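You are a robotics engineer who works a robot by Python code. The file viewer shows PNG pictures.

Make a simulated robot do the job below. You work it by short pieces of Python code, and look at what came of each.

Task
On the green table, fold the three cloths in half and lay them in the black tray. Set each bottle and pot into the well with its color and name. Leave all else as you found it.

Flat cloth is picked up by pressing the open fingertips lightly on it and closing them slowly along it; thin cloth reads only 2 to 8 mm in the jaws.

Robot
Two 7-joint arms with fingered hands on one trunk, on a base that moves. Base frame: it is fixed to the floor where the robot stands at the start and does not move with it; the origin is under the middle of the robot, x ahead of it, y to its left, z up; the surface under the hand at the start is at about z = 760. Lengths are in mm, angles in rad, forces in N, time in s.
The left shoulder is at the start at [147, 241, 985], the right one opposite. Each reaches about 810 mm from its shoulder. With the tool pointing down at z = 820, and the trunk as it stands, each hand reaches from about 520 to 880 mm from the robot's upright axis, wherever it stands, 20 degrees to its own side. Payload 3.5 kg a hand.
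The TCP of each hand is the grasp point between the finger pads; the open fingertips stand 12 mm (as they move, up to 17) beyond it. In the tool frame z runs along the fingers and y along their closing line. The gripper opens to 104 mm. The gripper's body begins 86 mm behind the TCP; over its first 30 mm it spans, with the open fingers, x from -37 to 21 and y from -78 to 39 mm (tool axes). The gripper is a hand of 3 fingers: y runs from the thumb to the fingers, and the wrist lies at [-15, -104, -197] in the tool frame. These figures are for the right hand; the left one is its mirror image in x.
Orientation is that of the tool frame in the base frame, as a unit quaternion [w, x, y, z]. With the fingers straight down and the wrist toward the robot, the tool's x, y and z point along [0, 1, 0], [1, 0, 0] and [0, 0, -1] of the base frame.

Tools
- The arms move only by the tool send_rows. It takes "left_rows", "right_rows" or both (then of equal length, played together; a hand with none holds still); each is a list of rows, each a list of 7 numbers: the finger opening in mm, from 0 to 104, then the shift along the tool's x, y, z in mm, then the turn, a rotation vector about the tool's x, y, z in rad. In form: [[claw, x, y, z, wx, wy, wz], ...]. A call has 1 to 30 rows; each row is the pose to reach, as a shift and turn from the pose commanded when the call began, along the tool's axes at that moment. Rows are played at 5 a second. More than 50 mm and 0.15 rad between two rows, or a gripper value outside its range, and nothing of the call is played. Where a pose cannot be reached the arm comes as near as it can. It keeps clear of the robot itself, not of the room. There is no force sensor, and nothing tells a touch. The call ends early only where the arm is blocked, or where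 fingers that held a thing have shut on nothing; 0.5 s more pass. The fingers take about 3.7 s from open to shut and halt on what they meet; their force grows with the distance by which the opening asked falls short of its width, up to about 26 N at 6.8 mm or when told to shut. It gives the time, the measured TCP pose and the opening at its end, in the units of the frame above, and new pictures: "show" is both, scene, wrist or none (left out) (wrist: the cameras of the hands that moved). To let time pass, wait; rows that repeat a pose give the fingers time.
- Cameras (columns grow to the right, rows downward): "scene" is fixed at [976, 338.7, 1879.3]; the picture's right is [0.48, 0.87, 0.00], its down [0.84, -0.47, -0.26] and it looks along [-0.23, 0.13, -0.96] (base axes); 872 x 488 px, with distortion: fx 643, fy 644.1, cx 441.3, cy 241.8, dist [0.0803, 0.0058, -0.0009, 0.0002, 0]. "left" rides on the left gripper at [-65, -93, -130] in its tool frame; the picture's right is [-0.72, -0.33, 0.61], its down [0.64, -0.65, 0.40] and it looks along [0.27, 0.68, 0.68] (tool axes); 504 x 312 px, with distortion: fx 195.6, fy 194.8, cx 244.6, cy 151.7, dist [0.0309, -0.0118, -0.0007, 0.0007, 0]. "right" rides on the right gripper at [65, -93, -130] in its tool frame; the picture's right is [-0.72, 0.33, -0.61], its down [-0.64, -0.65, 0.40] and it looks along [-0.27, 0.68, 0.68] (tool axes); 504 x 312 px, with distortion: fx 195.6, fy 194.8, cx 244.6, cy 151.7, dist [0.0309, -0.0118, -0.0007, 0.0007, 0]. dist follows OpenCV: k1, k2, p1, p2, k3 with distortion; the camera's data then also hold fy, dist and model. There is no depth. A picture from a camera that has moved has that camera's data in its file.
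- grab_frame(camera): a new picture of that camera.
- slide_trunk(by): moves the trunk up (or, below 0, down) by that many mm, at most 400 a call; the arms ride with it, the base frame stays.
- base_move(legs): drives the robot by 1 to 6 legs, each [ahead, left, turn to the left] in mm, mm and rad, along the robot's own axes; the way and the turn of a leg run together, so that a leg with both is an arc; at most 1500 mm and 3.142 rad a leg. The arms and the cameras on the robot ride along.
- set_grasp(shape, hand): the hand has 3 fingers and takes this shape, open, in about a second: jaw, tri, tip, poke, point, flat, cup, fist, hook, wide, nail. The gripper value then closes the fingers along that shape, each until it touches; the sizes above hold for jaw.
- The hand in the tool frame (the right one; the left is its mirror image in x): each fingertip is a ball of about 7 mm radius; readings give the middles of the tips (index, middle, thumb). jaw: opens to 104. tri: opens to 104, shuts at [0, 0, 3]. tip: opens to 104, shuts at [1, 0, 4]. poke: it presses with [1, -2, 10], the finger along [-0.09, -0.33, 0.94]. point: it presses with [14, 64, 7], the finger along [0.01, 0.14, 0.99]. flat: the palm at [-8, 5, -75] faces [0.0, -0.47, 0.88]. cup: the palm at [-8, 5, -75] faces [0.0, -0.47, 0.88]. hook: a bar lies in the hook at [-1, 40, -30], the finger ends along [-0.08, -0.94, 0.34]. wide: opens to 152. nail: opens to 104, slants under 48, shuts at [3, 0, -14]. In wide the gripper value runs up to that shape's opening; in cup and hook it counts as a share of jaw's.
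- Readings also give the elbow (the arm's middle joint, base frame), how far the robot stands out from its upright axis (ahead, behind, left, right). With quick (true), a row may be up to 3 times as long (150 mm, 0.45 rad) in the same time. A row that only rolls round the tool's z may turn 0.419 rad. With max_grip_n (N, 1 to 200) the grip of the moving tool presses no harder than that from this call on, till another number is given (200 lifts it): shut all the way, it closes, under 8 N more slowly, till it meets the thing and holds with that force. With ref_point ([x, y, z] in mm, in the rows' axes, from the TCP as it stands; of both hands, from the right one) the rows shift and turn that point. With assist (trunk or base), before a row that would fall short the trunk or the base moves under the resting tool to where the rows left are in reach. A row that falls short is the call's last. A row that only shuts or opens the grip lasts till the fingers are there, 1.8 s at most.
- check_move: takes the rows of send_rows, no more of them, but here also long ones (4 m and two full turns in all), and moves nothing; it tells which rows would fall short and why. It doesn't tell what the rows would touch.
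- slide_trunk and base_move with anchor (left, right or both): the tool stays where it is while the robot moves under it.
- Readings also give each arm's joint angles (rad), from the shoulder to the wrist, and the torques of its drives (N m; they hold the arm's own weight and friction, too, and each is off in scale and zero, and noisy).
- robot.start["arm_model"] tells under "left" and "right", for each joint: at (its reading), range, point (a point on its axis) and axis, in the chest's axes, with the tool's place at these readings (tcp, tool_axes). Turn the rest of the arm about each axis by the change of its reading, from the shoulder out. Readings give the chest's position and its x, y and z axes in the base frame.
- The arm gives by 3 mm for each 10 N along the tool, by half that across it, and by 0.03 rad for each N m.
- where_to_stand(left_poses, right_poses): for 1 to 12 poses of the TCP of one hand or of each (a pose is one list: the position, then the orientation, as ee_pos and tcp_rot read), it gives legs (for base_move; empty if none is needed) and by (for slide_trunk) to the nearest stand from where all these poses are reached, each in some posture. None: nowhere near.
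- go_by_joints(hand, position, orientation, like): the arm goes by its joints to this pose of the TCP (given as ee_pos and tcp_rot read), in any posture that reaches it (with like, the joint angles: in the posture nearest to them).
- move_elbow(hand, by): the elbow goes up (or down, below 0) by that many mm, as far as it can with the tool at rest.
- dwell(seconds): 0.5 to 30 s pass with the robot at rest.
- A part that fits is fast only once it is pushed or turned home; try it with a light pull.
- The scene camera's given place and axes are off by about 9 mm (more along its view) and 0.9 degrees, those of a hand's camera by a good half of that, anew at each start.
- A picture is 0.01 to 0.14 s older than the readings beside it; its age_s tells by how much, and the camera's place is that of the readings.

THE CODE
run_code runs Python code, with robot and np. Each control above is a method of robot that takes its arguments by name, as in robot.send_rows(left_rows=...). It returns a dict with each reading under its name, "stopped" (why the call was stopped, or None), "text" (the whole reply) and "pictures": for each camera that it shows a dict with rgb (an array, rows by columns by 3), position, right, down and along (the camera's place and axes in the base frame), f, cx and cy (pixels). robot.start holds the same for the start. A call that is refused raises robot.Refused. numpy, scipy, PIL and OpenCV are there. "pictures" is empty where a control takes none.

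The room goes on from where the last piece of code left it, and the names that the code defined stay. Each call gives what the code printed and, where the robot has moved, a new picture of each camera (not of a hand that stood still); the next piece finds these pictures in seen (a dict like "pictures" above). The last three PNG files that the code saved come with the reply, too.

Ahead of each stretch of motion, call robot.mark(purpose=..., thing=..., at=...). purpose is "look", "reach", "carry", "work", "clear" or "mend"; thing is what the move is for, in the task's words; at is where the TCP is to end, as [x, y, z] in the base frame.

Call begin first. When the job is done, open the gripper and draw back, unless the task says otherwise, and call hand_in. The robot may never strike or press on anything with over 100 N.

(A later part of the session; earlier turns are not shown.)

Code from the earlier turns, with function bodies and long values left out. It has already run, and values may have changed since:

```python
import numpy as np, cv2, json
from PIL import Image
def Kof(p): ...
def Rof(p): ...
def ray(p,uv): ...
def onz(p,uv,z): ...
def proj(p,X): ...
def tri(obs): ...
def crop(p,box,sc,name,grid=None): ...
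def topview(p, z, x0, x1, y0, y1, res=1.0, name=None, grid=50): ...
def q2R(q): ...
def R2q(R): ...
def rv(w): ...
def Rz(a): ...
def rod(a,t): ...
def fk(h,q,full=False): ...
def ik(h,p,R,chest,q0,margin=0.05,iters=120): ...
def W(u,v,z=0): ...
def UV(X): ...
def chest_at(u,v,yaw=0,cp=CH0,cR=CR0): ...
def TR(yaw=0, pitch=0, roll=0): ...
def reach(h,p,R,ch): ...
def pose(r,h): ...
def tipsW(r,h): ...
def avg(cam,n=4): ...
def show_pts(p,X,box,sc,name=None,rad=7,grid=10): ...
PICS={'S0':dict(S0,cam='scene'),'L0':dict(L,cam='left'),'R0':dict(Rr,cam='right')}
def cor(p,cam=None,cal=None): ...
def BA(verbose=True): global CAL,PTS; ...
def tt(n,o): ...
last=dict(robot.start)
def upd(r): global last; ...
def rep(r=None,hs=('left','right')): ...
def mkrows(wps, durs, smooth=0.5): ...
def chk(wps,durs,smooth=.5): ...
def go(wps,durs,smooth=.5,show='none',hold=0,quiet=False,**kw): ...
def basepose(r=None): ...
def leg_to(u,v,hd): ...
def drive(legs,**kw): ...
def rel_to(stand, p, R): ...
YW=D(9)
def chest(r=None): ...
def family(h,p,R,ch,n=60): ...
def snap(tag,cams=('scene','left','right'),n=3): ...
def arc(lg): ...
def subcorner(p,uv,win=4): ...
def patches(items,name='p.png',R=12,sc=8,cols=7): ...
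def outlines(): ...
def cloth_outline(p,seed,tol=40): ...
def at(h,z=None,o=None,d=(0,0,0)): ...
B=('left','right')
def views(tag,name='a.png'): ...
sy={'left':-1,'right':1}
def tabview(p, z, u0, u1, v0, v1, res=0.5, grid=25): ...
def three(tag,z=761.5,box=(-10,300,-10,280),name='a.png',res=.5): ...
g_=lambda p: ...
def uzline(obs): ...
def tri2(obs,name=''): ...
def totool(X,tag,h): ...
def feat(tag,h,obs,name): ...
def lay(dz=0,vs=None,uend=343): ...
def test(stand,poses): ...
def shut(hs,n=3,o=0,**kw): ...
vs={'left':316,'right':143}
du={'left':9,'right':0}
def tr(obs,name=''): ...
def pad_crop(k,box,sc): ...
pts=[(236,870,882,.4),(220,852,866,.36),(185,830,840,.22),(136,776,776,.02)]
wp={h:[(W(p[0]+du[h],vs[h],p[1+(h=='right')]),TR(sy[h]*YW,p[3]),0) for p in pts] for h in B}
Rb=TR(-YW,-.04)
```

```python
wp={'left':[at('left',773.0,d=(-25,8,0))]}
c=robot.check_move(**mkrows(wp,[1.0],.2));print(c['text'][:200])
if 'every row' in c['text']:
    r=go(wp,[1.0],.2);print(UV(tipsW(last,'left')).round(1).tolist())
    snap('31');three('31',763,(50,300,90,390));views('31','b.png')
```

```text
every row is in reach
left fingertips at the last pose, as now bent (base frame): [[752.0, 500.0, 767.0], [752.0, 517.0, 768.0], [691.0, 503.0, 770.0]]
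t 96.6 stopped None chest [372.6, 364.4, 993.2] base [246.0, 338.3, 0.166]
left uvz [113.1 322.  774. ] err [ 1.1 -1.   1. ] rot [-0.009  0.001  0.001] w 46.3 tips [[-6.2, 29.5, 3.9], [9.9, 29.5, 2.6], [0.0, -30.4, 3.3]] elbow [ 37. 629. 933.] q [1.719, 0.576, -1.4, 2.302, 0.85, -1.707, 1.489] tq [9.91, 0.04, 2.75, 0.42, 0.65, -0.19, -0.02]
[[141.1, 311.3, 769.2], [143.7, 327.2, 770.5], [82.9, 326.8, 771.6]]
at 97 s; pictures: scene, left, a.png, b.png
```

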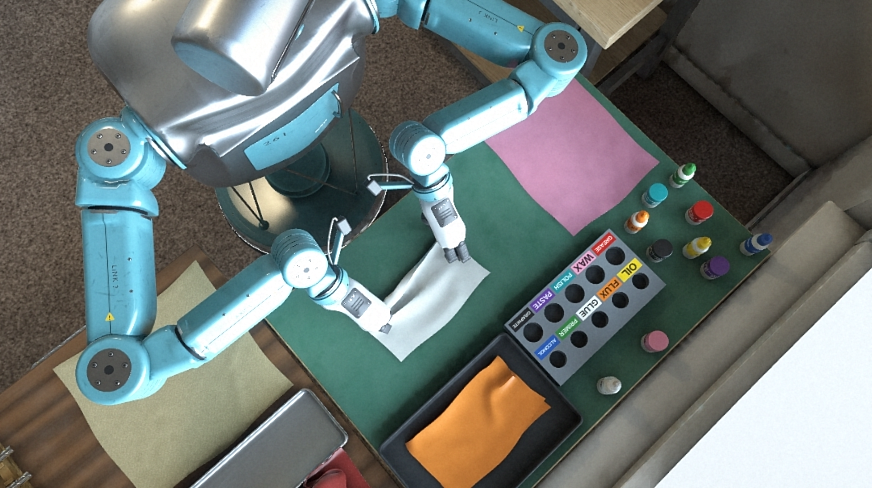

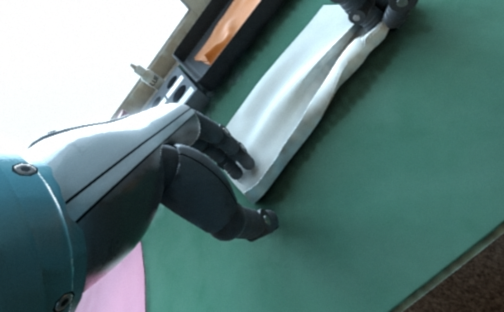

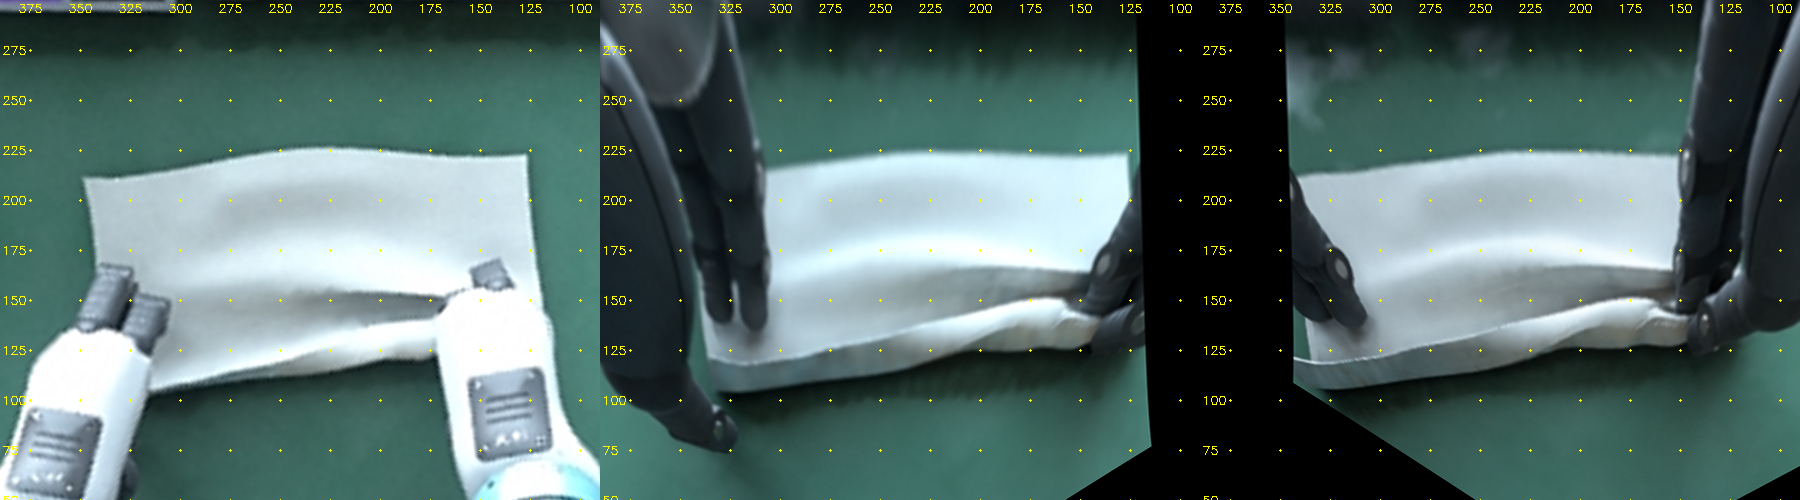

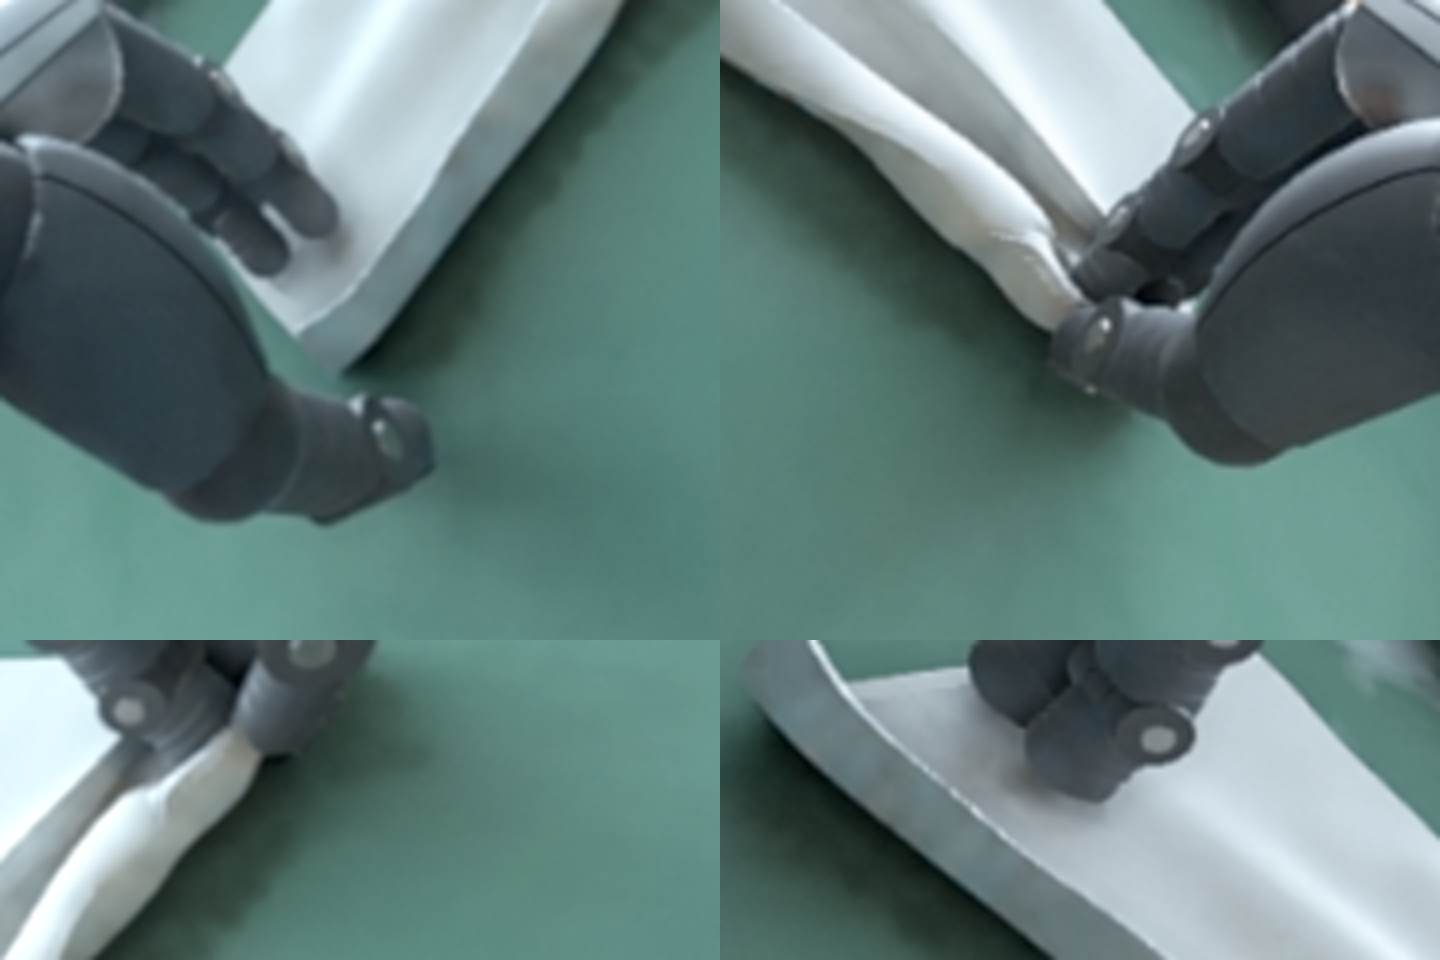

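```python
robot.mark(purpose='mend',thing='white cloth',at=[float(x) for x in W(114,317,774)])
r=go({'left':[(W(114,317,774.3),TR(-YW,.03),46)]},[.3],.2,quiet=True)
r=shut(['left'],3);print(UV(tipsW(last,'left')).round(1).tolist())
snap('32');three('32',763,(50,300,90,390));views('32','b.png')
```

```text
t 100.5 stopped None chest [372.4, 364.6, 993.2] base [246.0, 338.3, 0.167]
left uvz [114.4 316.8 775.7] err [ 0.4 -0.2  1.4] rot [ 0.002 -0.001  0.001] w 0.0 tips [[-5.8, 4.5, 3.5], [10.1, 3.6, 4.1], [0.8, -10.1, 3.1]] elbow [ 39. 624. 931.] q [1.716, 0.562, -1.421, 2.328, 0.775, -1.721, 1.52] tq [10.13, 0.04, 2.44, 0.65, 0.21, 0.31, 0.05]
[[118.0, 310.4, 772.3], [119.7, 326.2, 771.7], [104.6, 319.2, 772.3]]
at 101 s; pictures: scene, left, a.png, b.png
```

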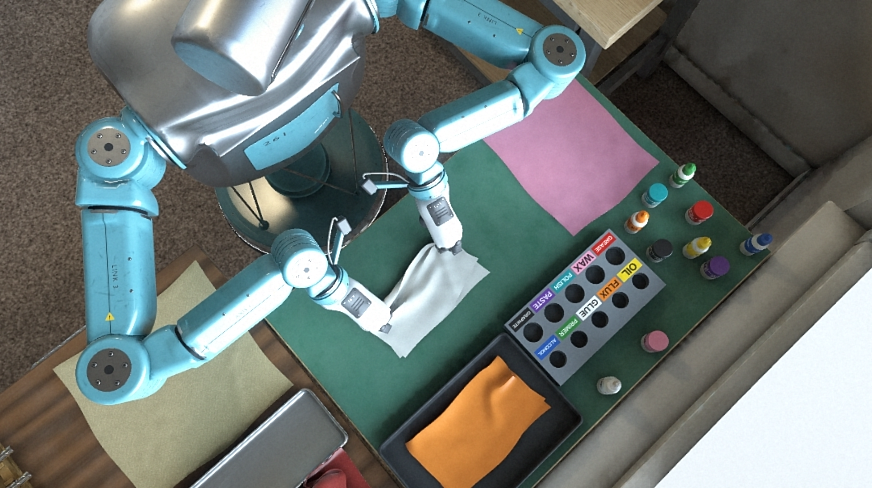

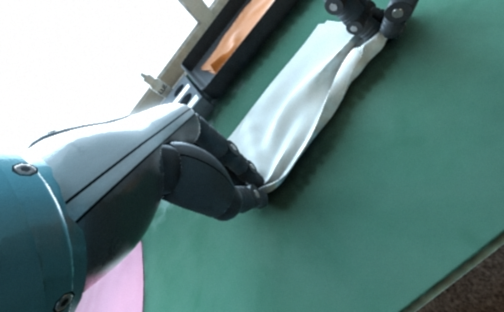

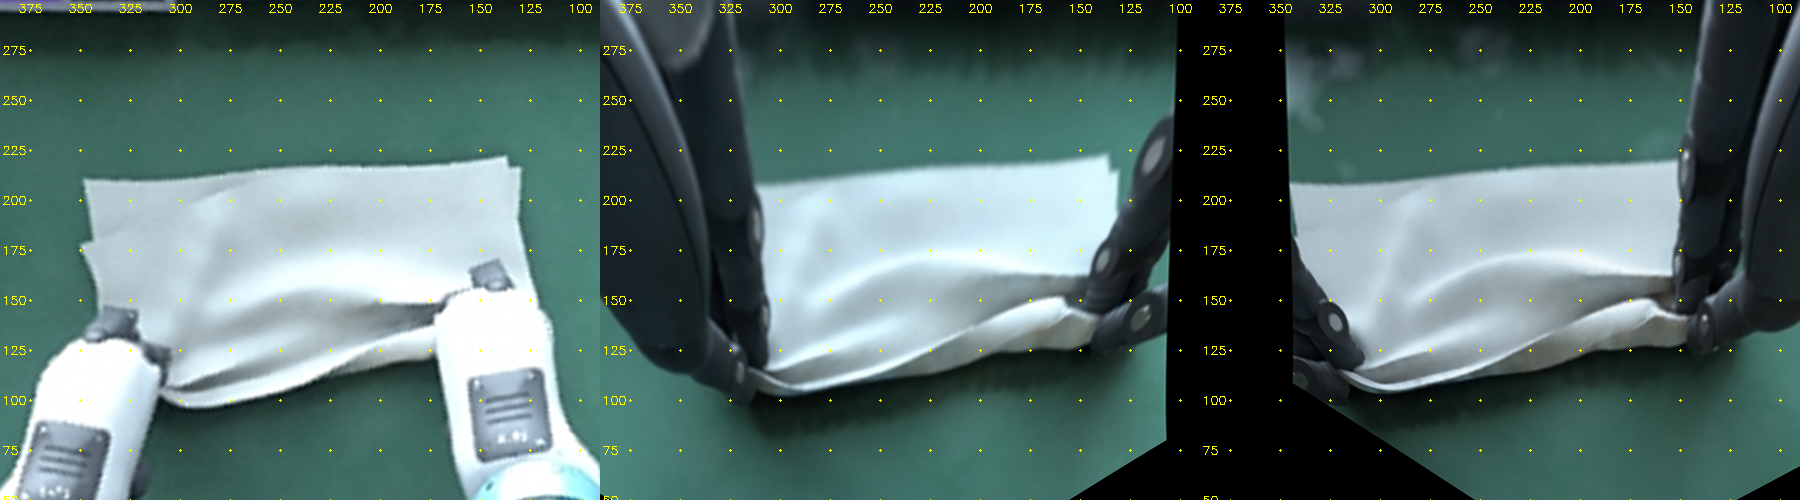

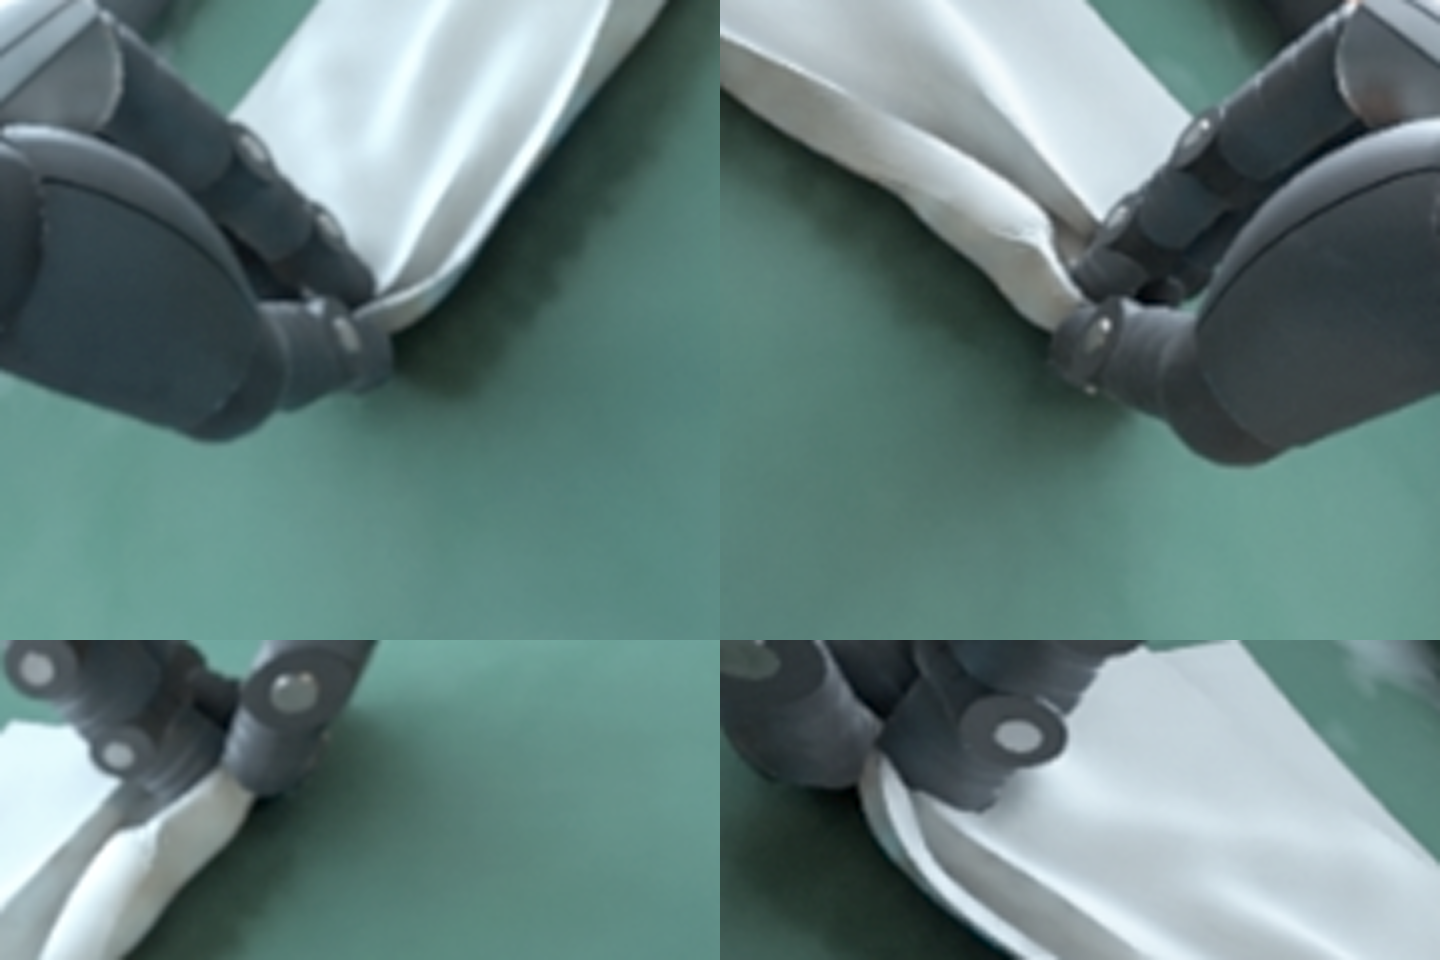

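```python
robot.mark(purpose='mend',thing='white cloth',at=[float(x) for x in W(183,322,775)])
Rb=TR(-YW,-.1)
r=go({'left':[(W(115,317,777),TR(-YW,.0),16),(W(118,317,794),TR(-YW,-.03),18),(W(147,322,792),Rb,18),(W(148,322,773.6),Rb,18)]},[.8,.5,.5,.6],.3);print(UV(tipsW(last,'left')).round(1).tolist())
snap('33');three('33',763,(50,300,90,390))
```

```text
t 103.8 stopped None chest [372.6, 364.5, 993.0] base [246.0, 338.3, 0.166]
left uvz [148.7 321.7 774.3] err [ 0.7 -0.3  0.7] rot [-0.002  0.001 -0.   ] w 17.9 tips [[-5.5, 14.6, 3.2], [11.1, 14.6, 2.6], [-0.2, -17.2, 2.4]] elbow [ 40. 625. 939.] q [1.738, 0.562, -1.375, 2.122, 0.932, -1.632, 1.356] tq [12.12, -0.26, 3.37, 0.24, 0.14, 0.01, -0.06]
[[161.9, 314.0, 769.7], [164.5, 330.4, 770.3], [131.5, 324.2, 773.6]]
at 104 s; pictures: scene, left, a.png
```

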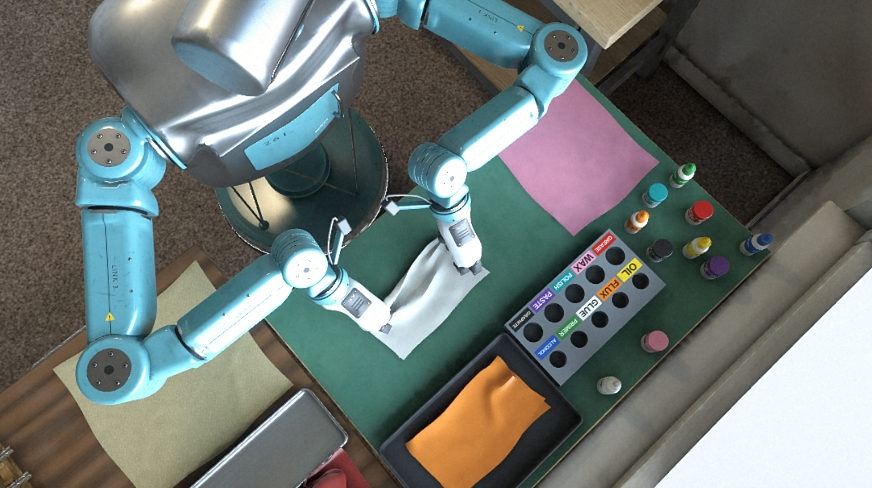

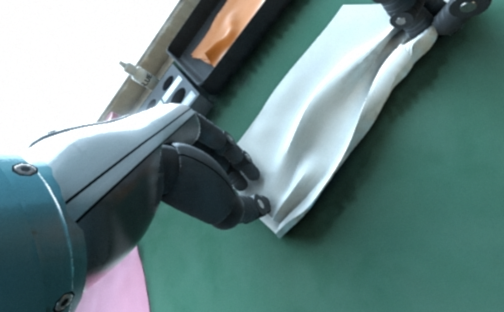

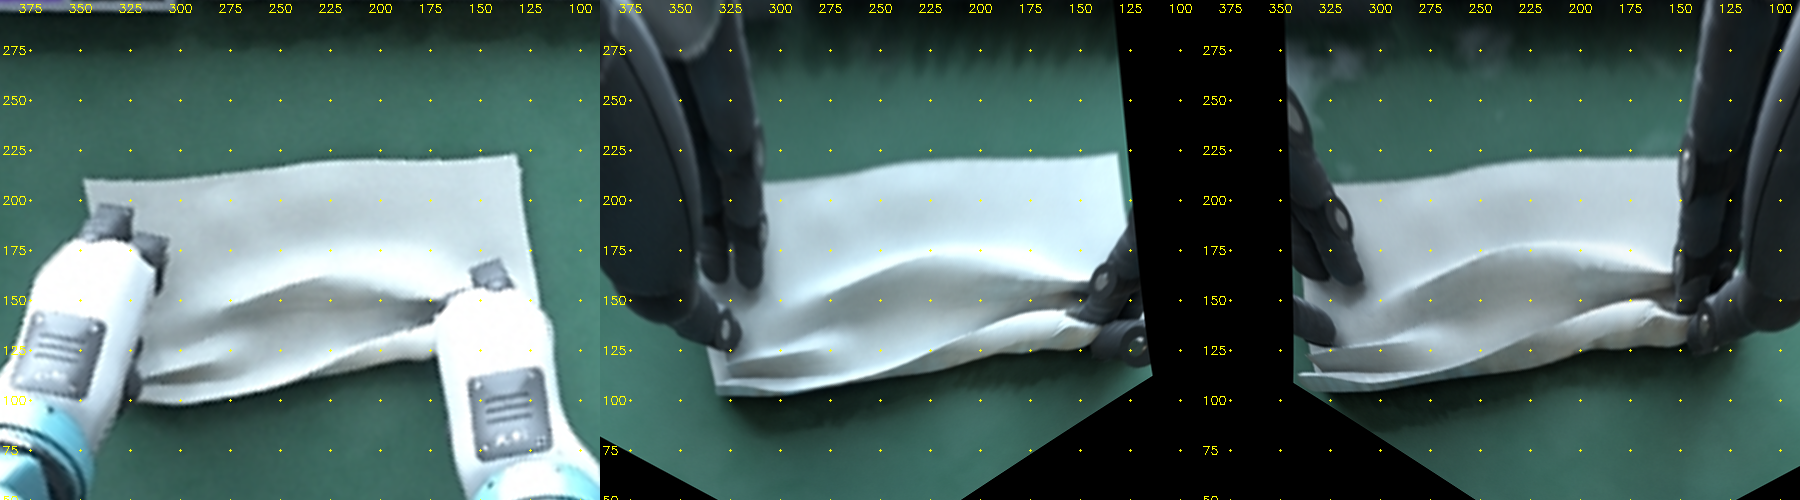

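```python
def enh(im,lo=2,hi=99.5):
    g=im.astype(float).mean(2);a,b=np.percentile(g[g>120],[lo,hi]);return np.repeat((np.clip((g-a)/(b-a),0,1)*255).astype('u1')[...,None],3,2)
snap('33',n=8)
ims=[tabview(cor(PICS[c+'33']),763,100,240,240,370,.25,25) for c in 'SLR']
Image.fromarray(np.vstack([np.hstack(ims),np.hstack([enh(i,30,98) for i in ims])])).save('a.png')
```

```text
at 104 s; pictures: a.png
```

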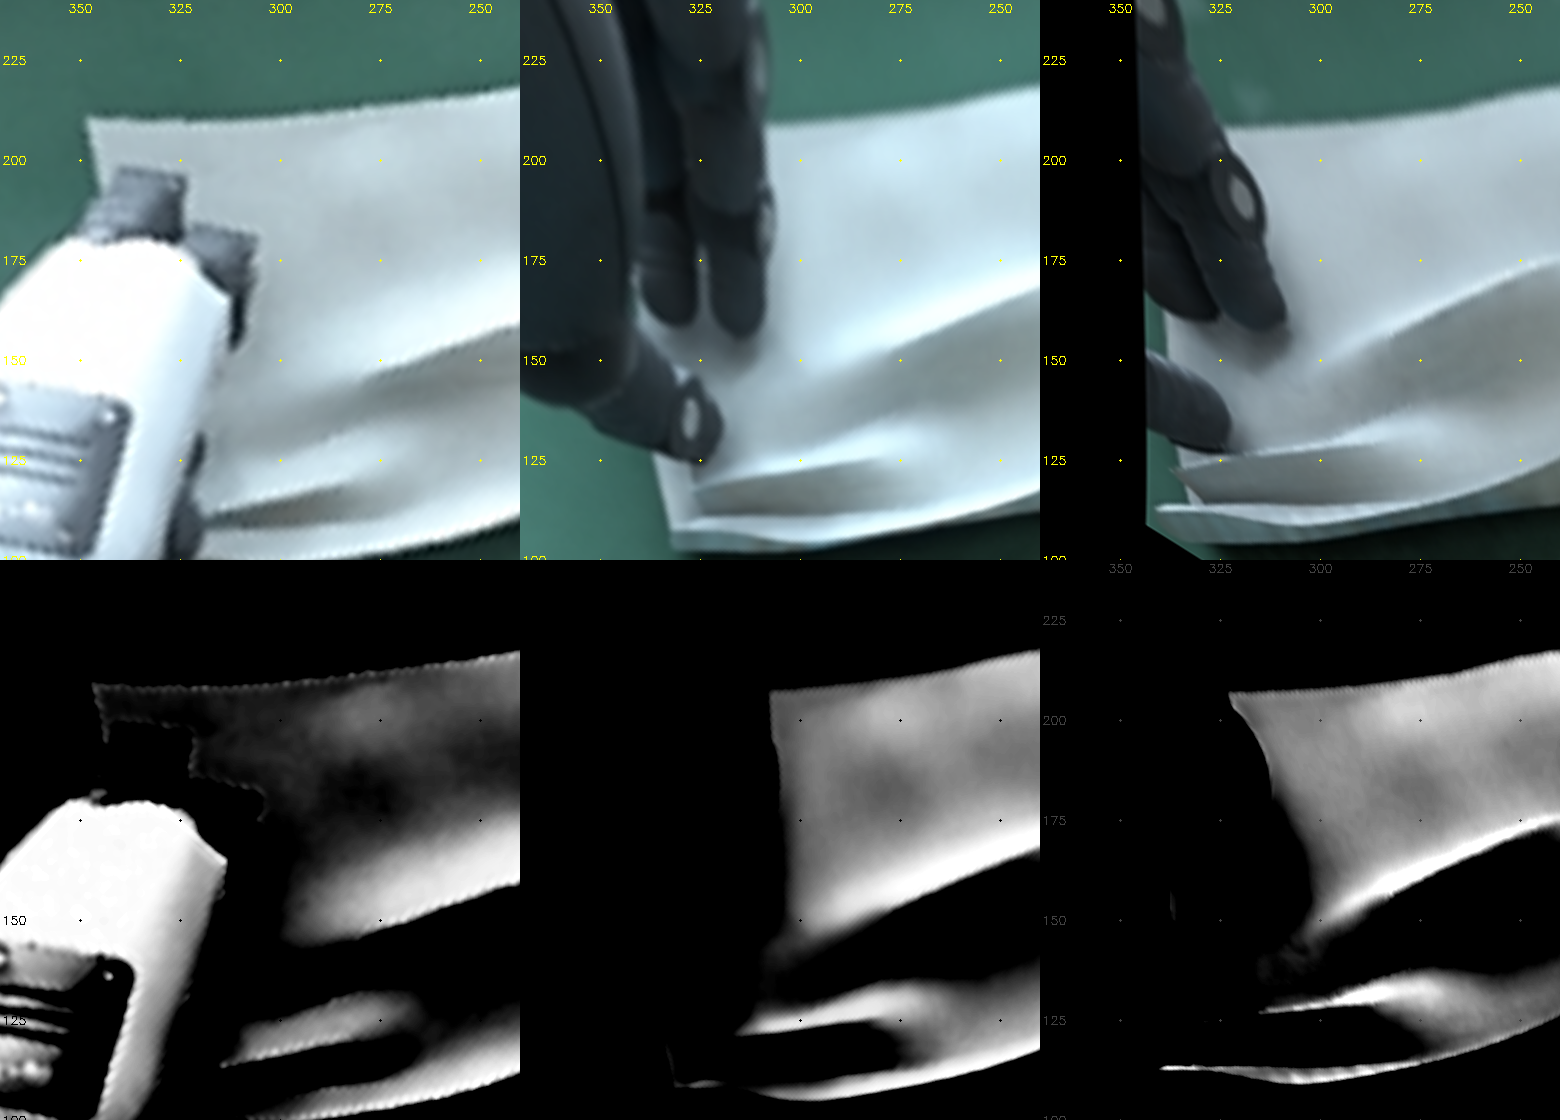

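```python
r=go({'left':[at('left',773.3,d=(25,-2,0))]},[1.0],.2,quiet=True);snap('34',n=2)
r=go({'left':[at('left',794,d=(-3,0,0)),(W(118,318,796),TR(-YW,.02),20)]},[.5,.8],.4)
snap('35');three('35',763,(50,300,90,390));views('35','b.png')
```

```text
t 107.7 stopped None chest [372.8, 364.5, 993.0] base [246.0, 338.3, 0.166]
left uvz [117.9 317.5 794.9] err [-0.1 -0.5 -1.1] rot [-0.003 -0.001 -0.   ] w 19.5 tips [[-5.1, 16.0, 4.0], [10.9, 15.9, 3.5], [0.0, -17.8, 3.1]] elbow [ 41. 625. 945.] q [1.763, 0.56, -1.384, 2.318, 0.848, -1.733, 1.506] tq [12.96, -0.25, 4.79, -0.16, -0.34, 0.05, 0.04]
at 108 s; pictures: scene, left, a.png, b.png
```

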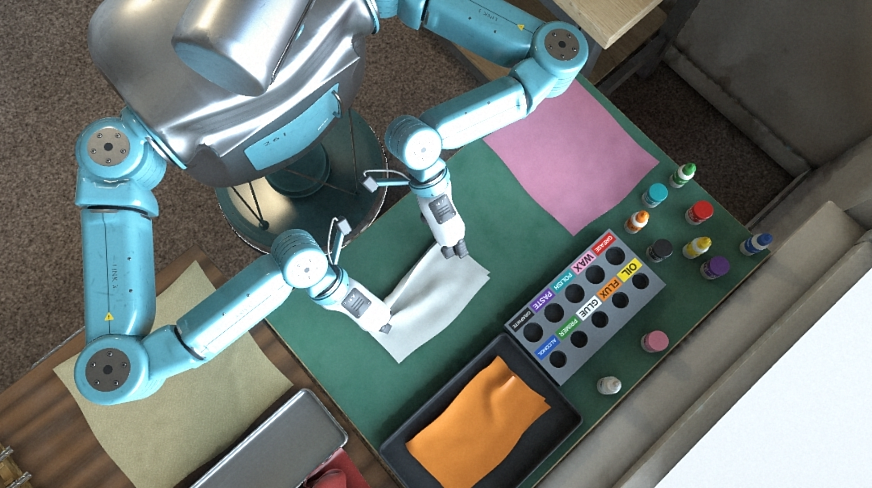

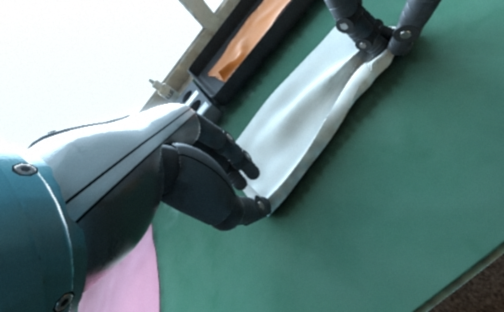

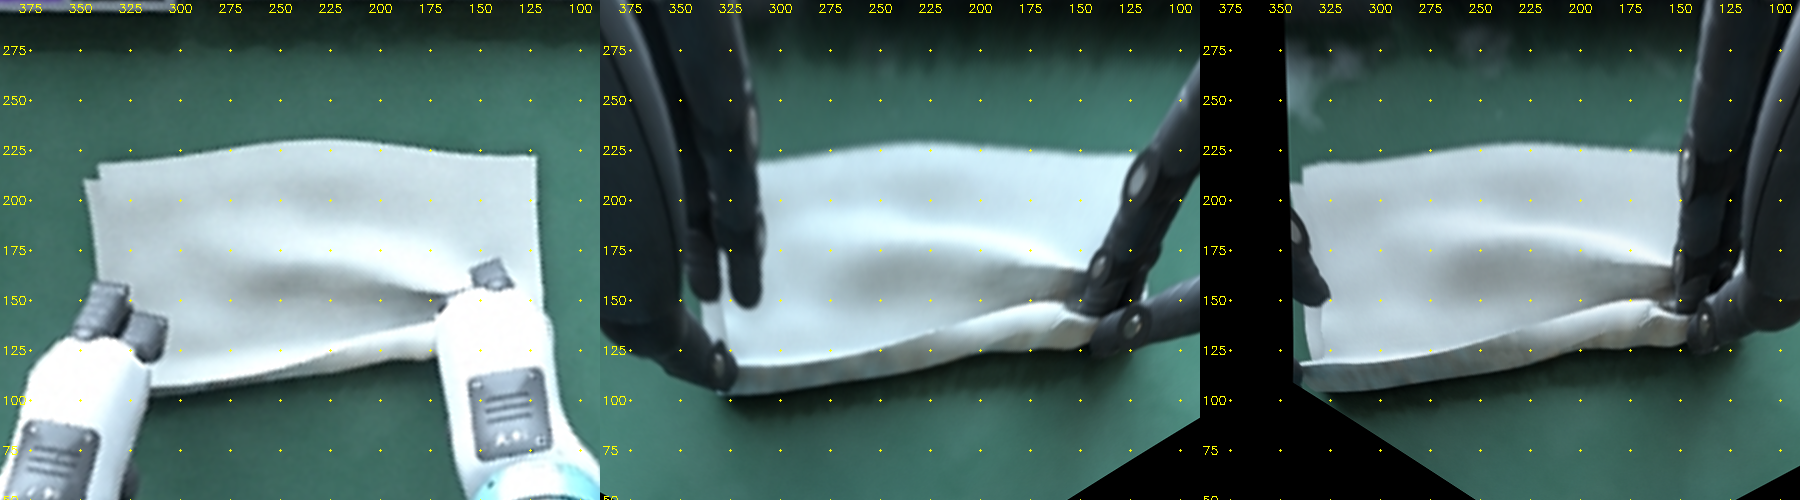

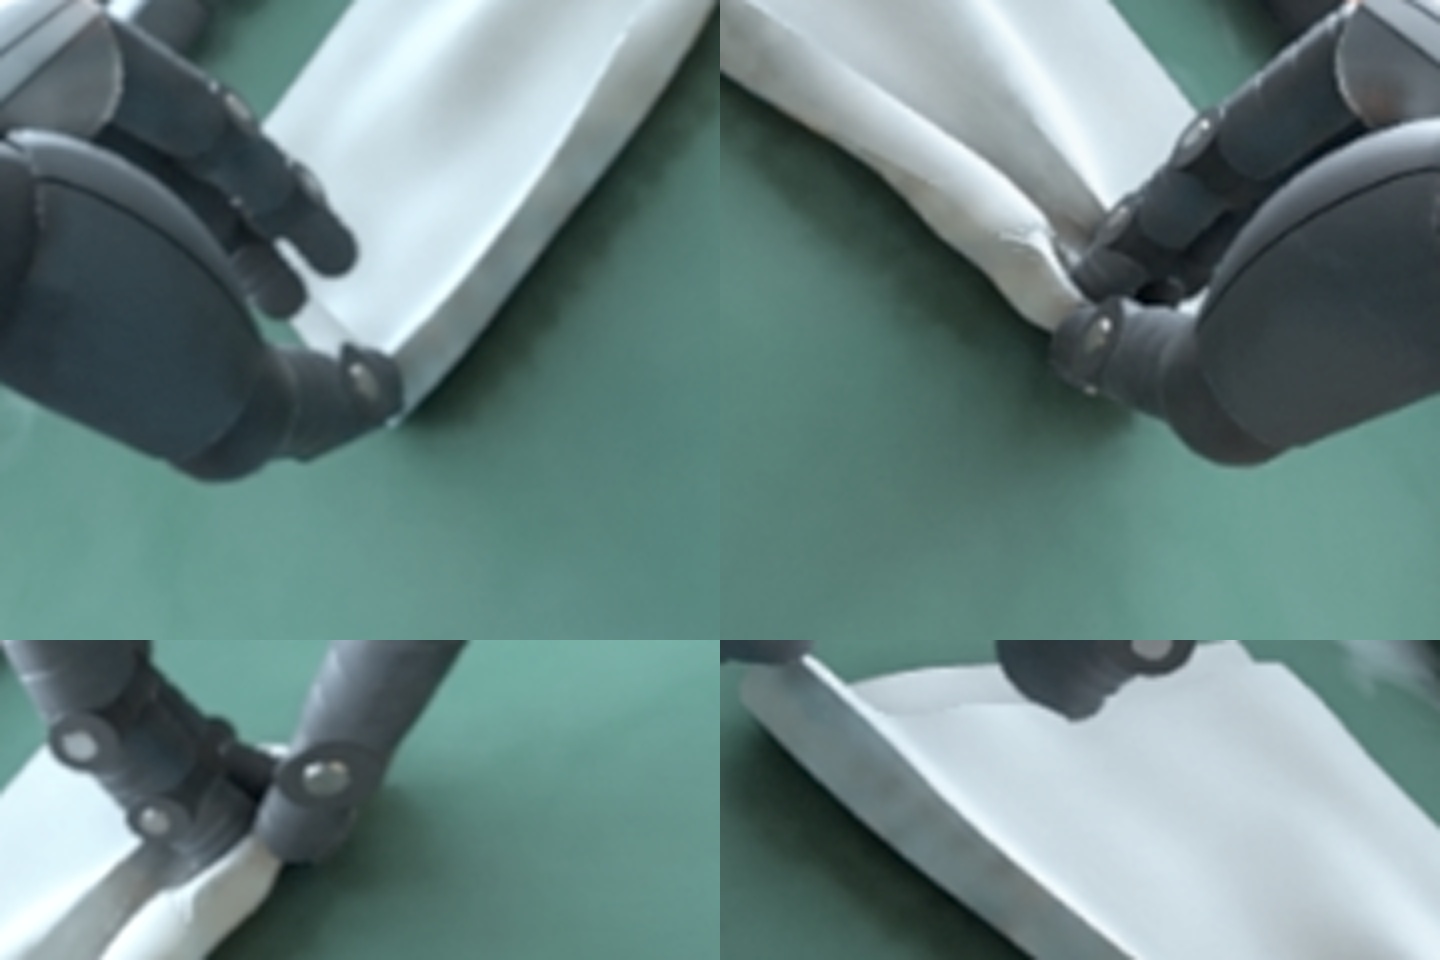

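```python
r=go({'left':[(W(111,314,791),TR(-YW,.03),18),(W(111,314,775),TR(-YW,.03),18)]},[.3,.6],.3,quiet=True)
r=shut(['left'],2);print(UV(tipsW(last,'left')).round(1).tolist())
snap('36');three('36',763,(50,300,90,390));views('36','b.png')
```

```text
t 111.3 stopped None chest [372.7, 364.5, 993.0] base [246.0, 338.3, 0.167]
left uvz [111.1 313.5 775.4] err [ 0.1 -0.5  0.4] rot [-0.002 -0.005 -0.   ] w 0.0 tips [[-5.9, 4.0, 4.6], [14.1, -0.2, 2.8], [0.8, -7.4, 3.7]] elbow [ 40. 622. 931.] q [1.717, 0.55, -1.426, 2.337, 0.771, -1.73, 1.539] tq [10.71, 0.64, 3.09, 0.65, 0.09, 0.05, -0.03]
[[114.3, 307.0, 771.0], [113.2, 327.4, 772.5], [104.1, 315.4, 771.5]]
at 111 s; pictures: scene, left, a.png, b.png
```

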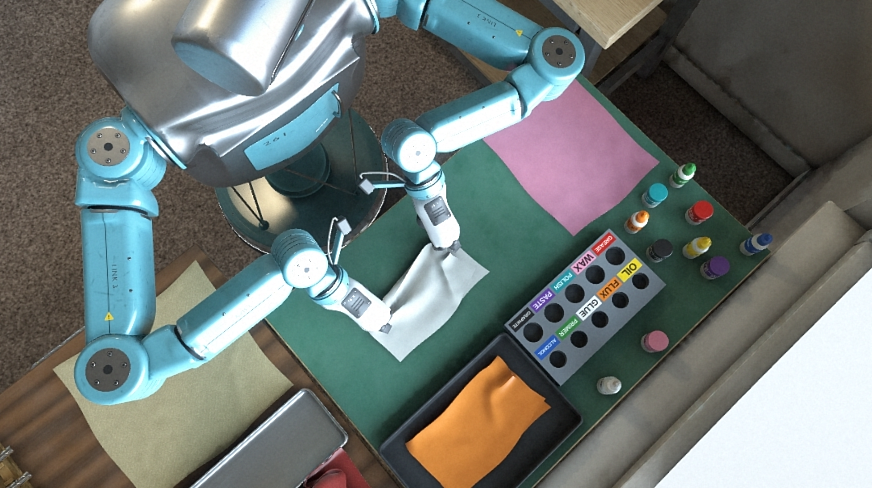

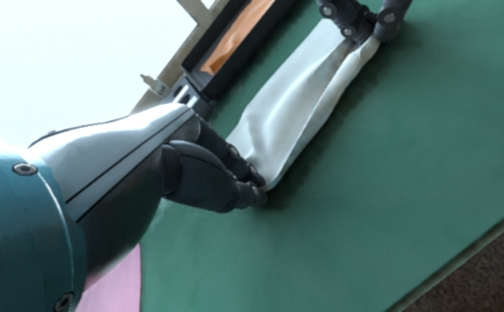

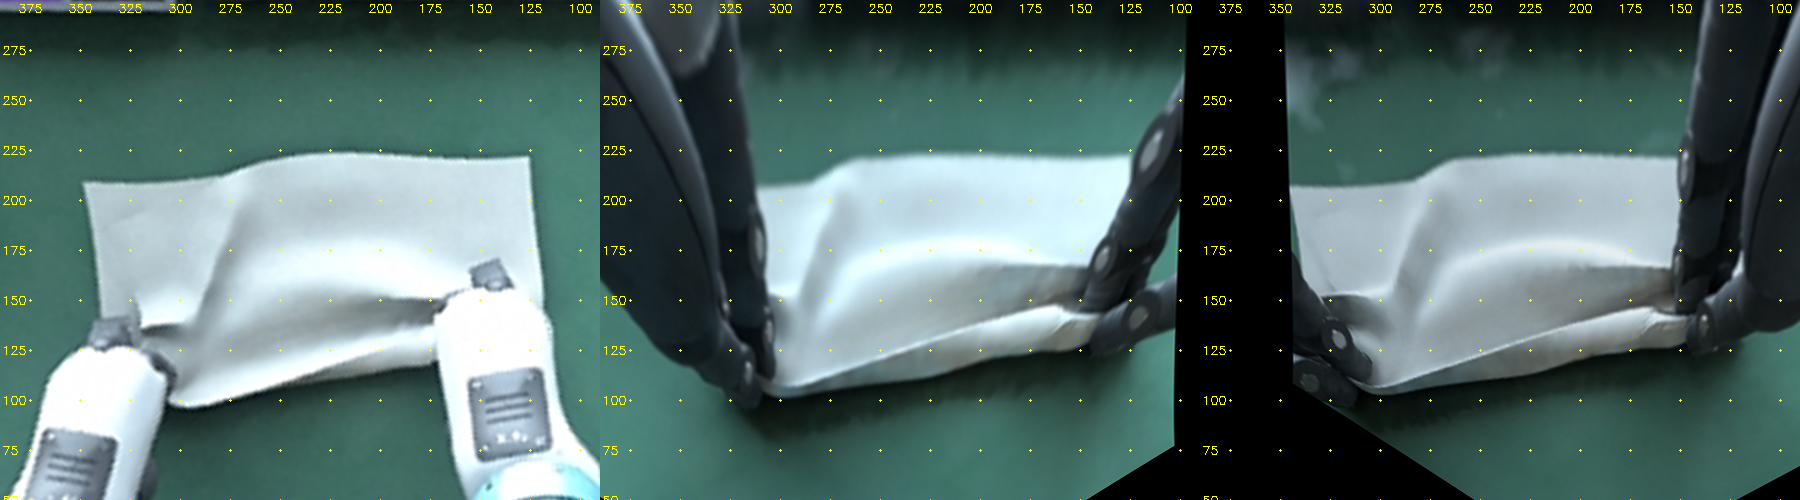

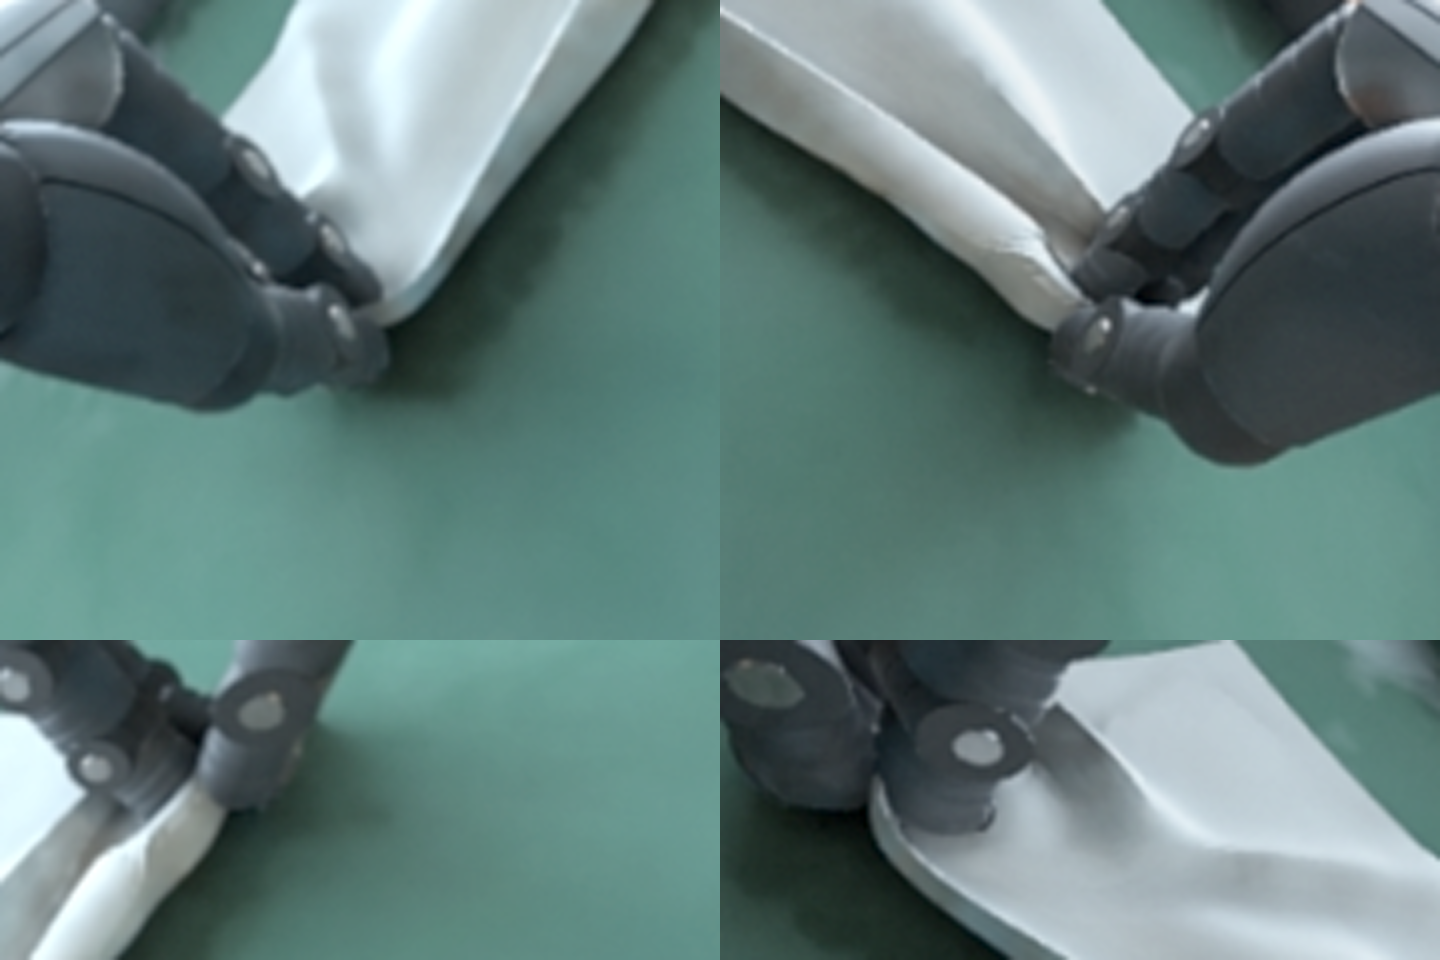

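```python
robot.mark(purpose='carry',thing='white cloth',at=[float(x) for x in W(345,236,785)])
wp={'left':[(W(116,314,795),TR(-YW,.04),0),(W(215,298,925),TR(-YW,.2),0)],'right':[(W(138,143,795),TR(YW,.04),0),(W(215,125,918),TR(YW,.2),0)]}
r=go(wp,[.5,1.6],.5);snap('37');snap('37')
Image.fromarray(np.hstack([crop(g_(PICS['L37']),(200,0,504,312),3,None,20),crop(g_(PICS['R37']),(0,0,304,312),3,None,20)])).save('b.png')
```

```text
t 114.4 stopped None chest [373.2, 364.6, 992.1] base [246.0, 338.3, 0.166]
left uvz [215.  297.6 923.6] err [-0.  -0.4 -1.4] rot [0.004 0.    0.004] w 0.0 tips [[-6.1, 3.7, 3.7], [14.1, -0.2, 2.8], [0.9, -7.2, 4.4]] elbow [  53.  601. 1011.] q [1.995, 0.471, -1.251, 1.979, 0.929, -1.66, 1.255] tq [14.12, 0.69, 4.98, -0.51, -0.62, 0.26, 0.11]
right uvz [215.2 124.6 916.9] err [ 0.2 -0.4 -1.1] rot [-0.     0.002 -0.001] w 2.1 tips [[6.1, 3.0, 3.3], [-7.4, 2.7, 4.6], [1.7, -8.8, 1.6]] elbow [ -11. -167. 1013.] q [2.021, 0.71, -1.302, 2.053, 1.011, -1.463, 1.124] tq [11.1, -0.28, 6.06, -1.19, -0.64, 0.46, 0.02]
at 116 s; pictures: scene, right, left, b.png
```

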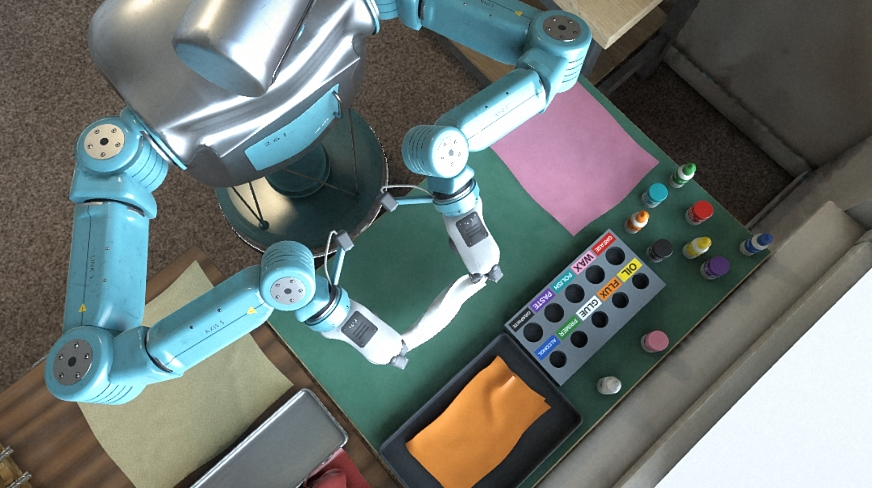

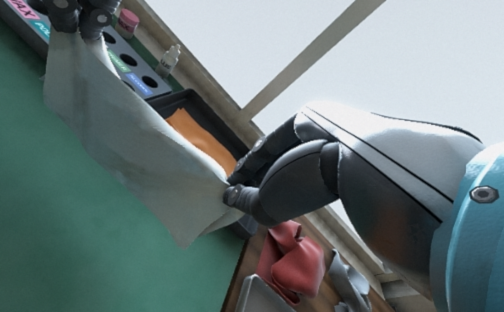

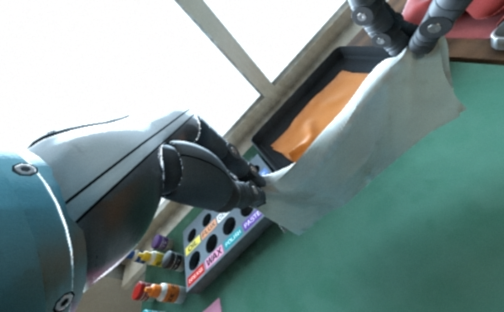

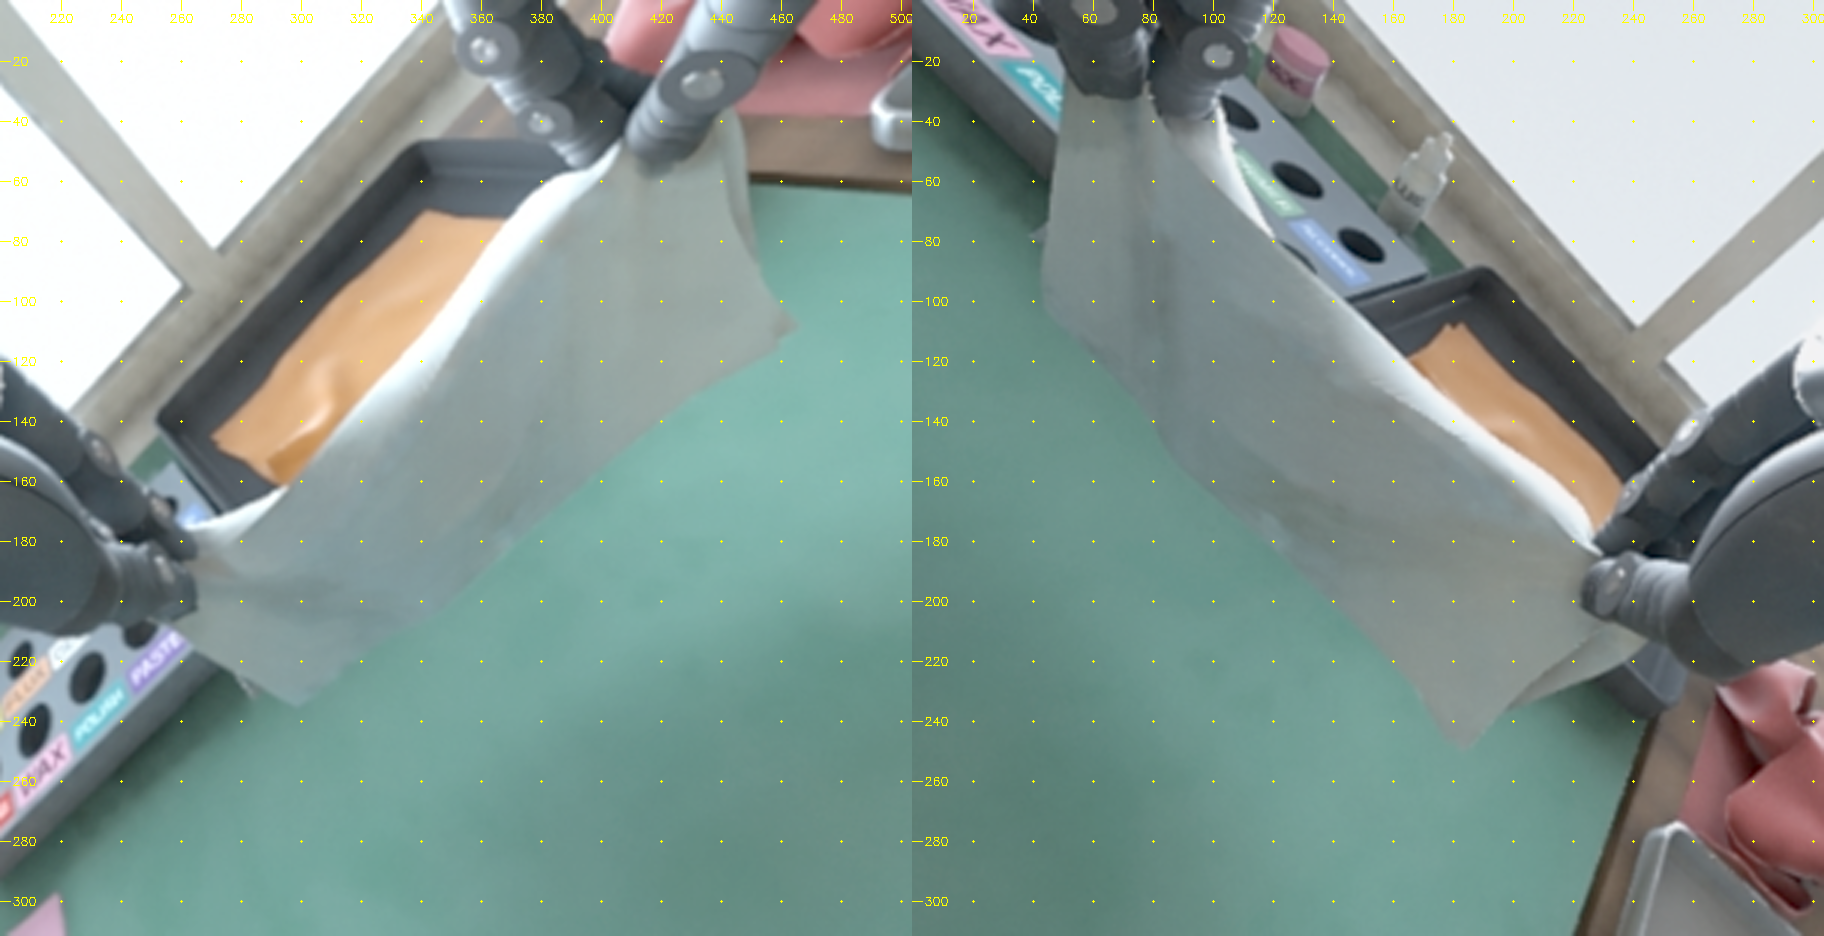

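```python
tr([('L37',(284,232)),('R37',(38,78))],'left corner');tr([('L37',(299,235)),('R37',(46,104))],'left bend');tr([('L37',(466,108)),('R37',(184,249))],'right corner')
tv_={'left':238,'right':65}
wp={'left':[(W(400,tv_['left']+4,935),TR(-YW,.38),0),(W(464,tv_['left'],908),TR(-YW,.5),0)],'right':[(W(400,tv_['right']+4,928),TR(YW,.38),0),(W(464,tv_['right'],902),TR(YW,.5),0)]}
chk(wp,[1.4,.8],.6);
```

```text
left corner [217.7 323.  833.6] [array([0.3, 0.4]), array([ 0.7, -0.3])]
left bend [227.  320.9 793.9] [array([-0.1, -0.1]), array([-0.2,  0.1])]
right corner [198.1 104.4 813.9] [array([-0.8, -0.4]), array([-0.5,  0.6])]
every row is in reach
left fingertips at the last pose, as now bent (base frame): [[1089.0, 489.0, 904.0], [1085.0, 508.0, 904.0], [1080.0, 496.0, 900.0]]
right fingertips at the last pose, as now bent (base frame): [[1123.0, 333.0, 899.0], [1128.0, 321.0, 898.0], [1114.0, 326.0, 894.0]]
at 116 s; pictures: scene
```

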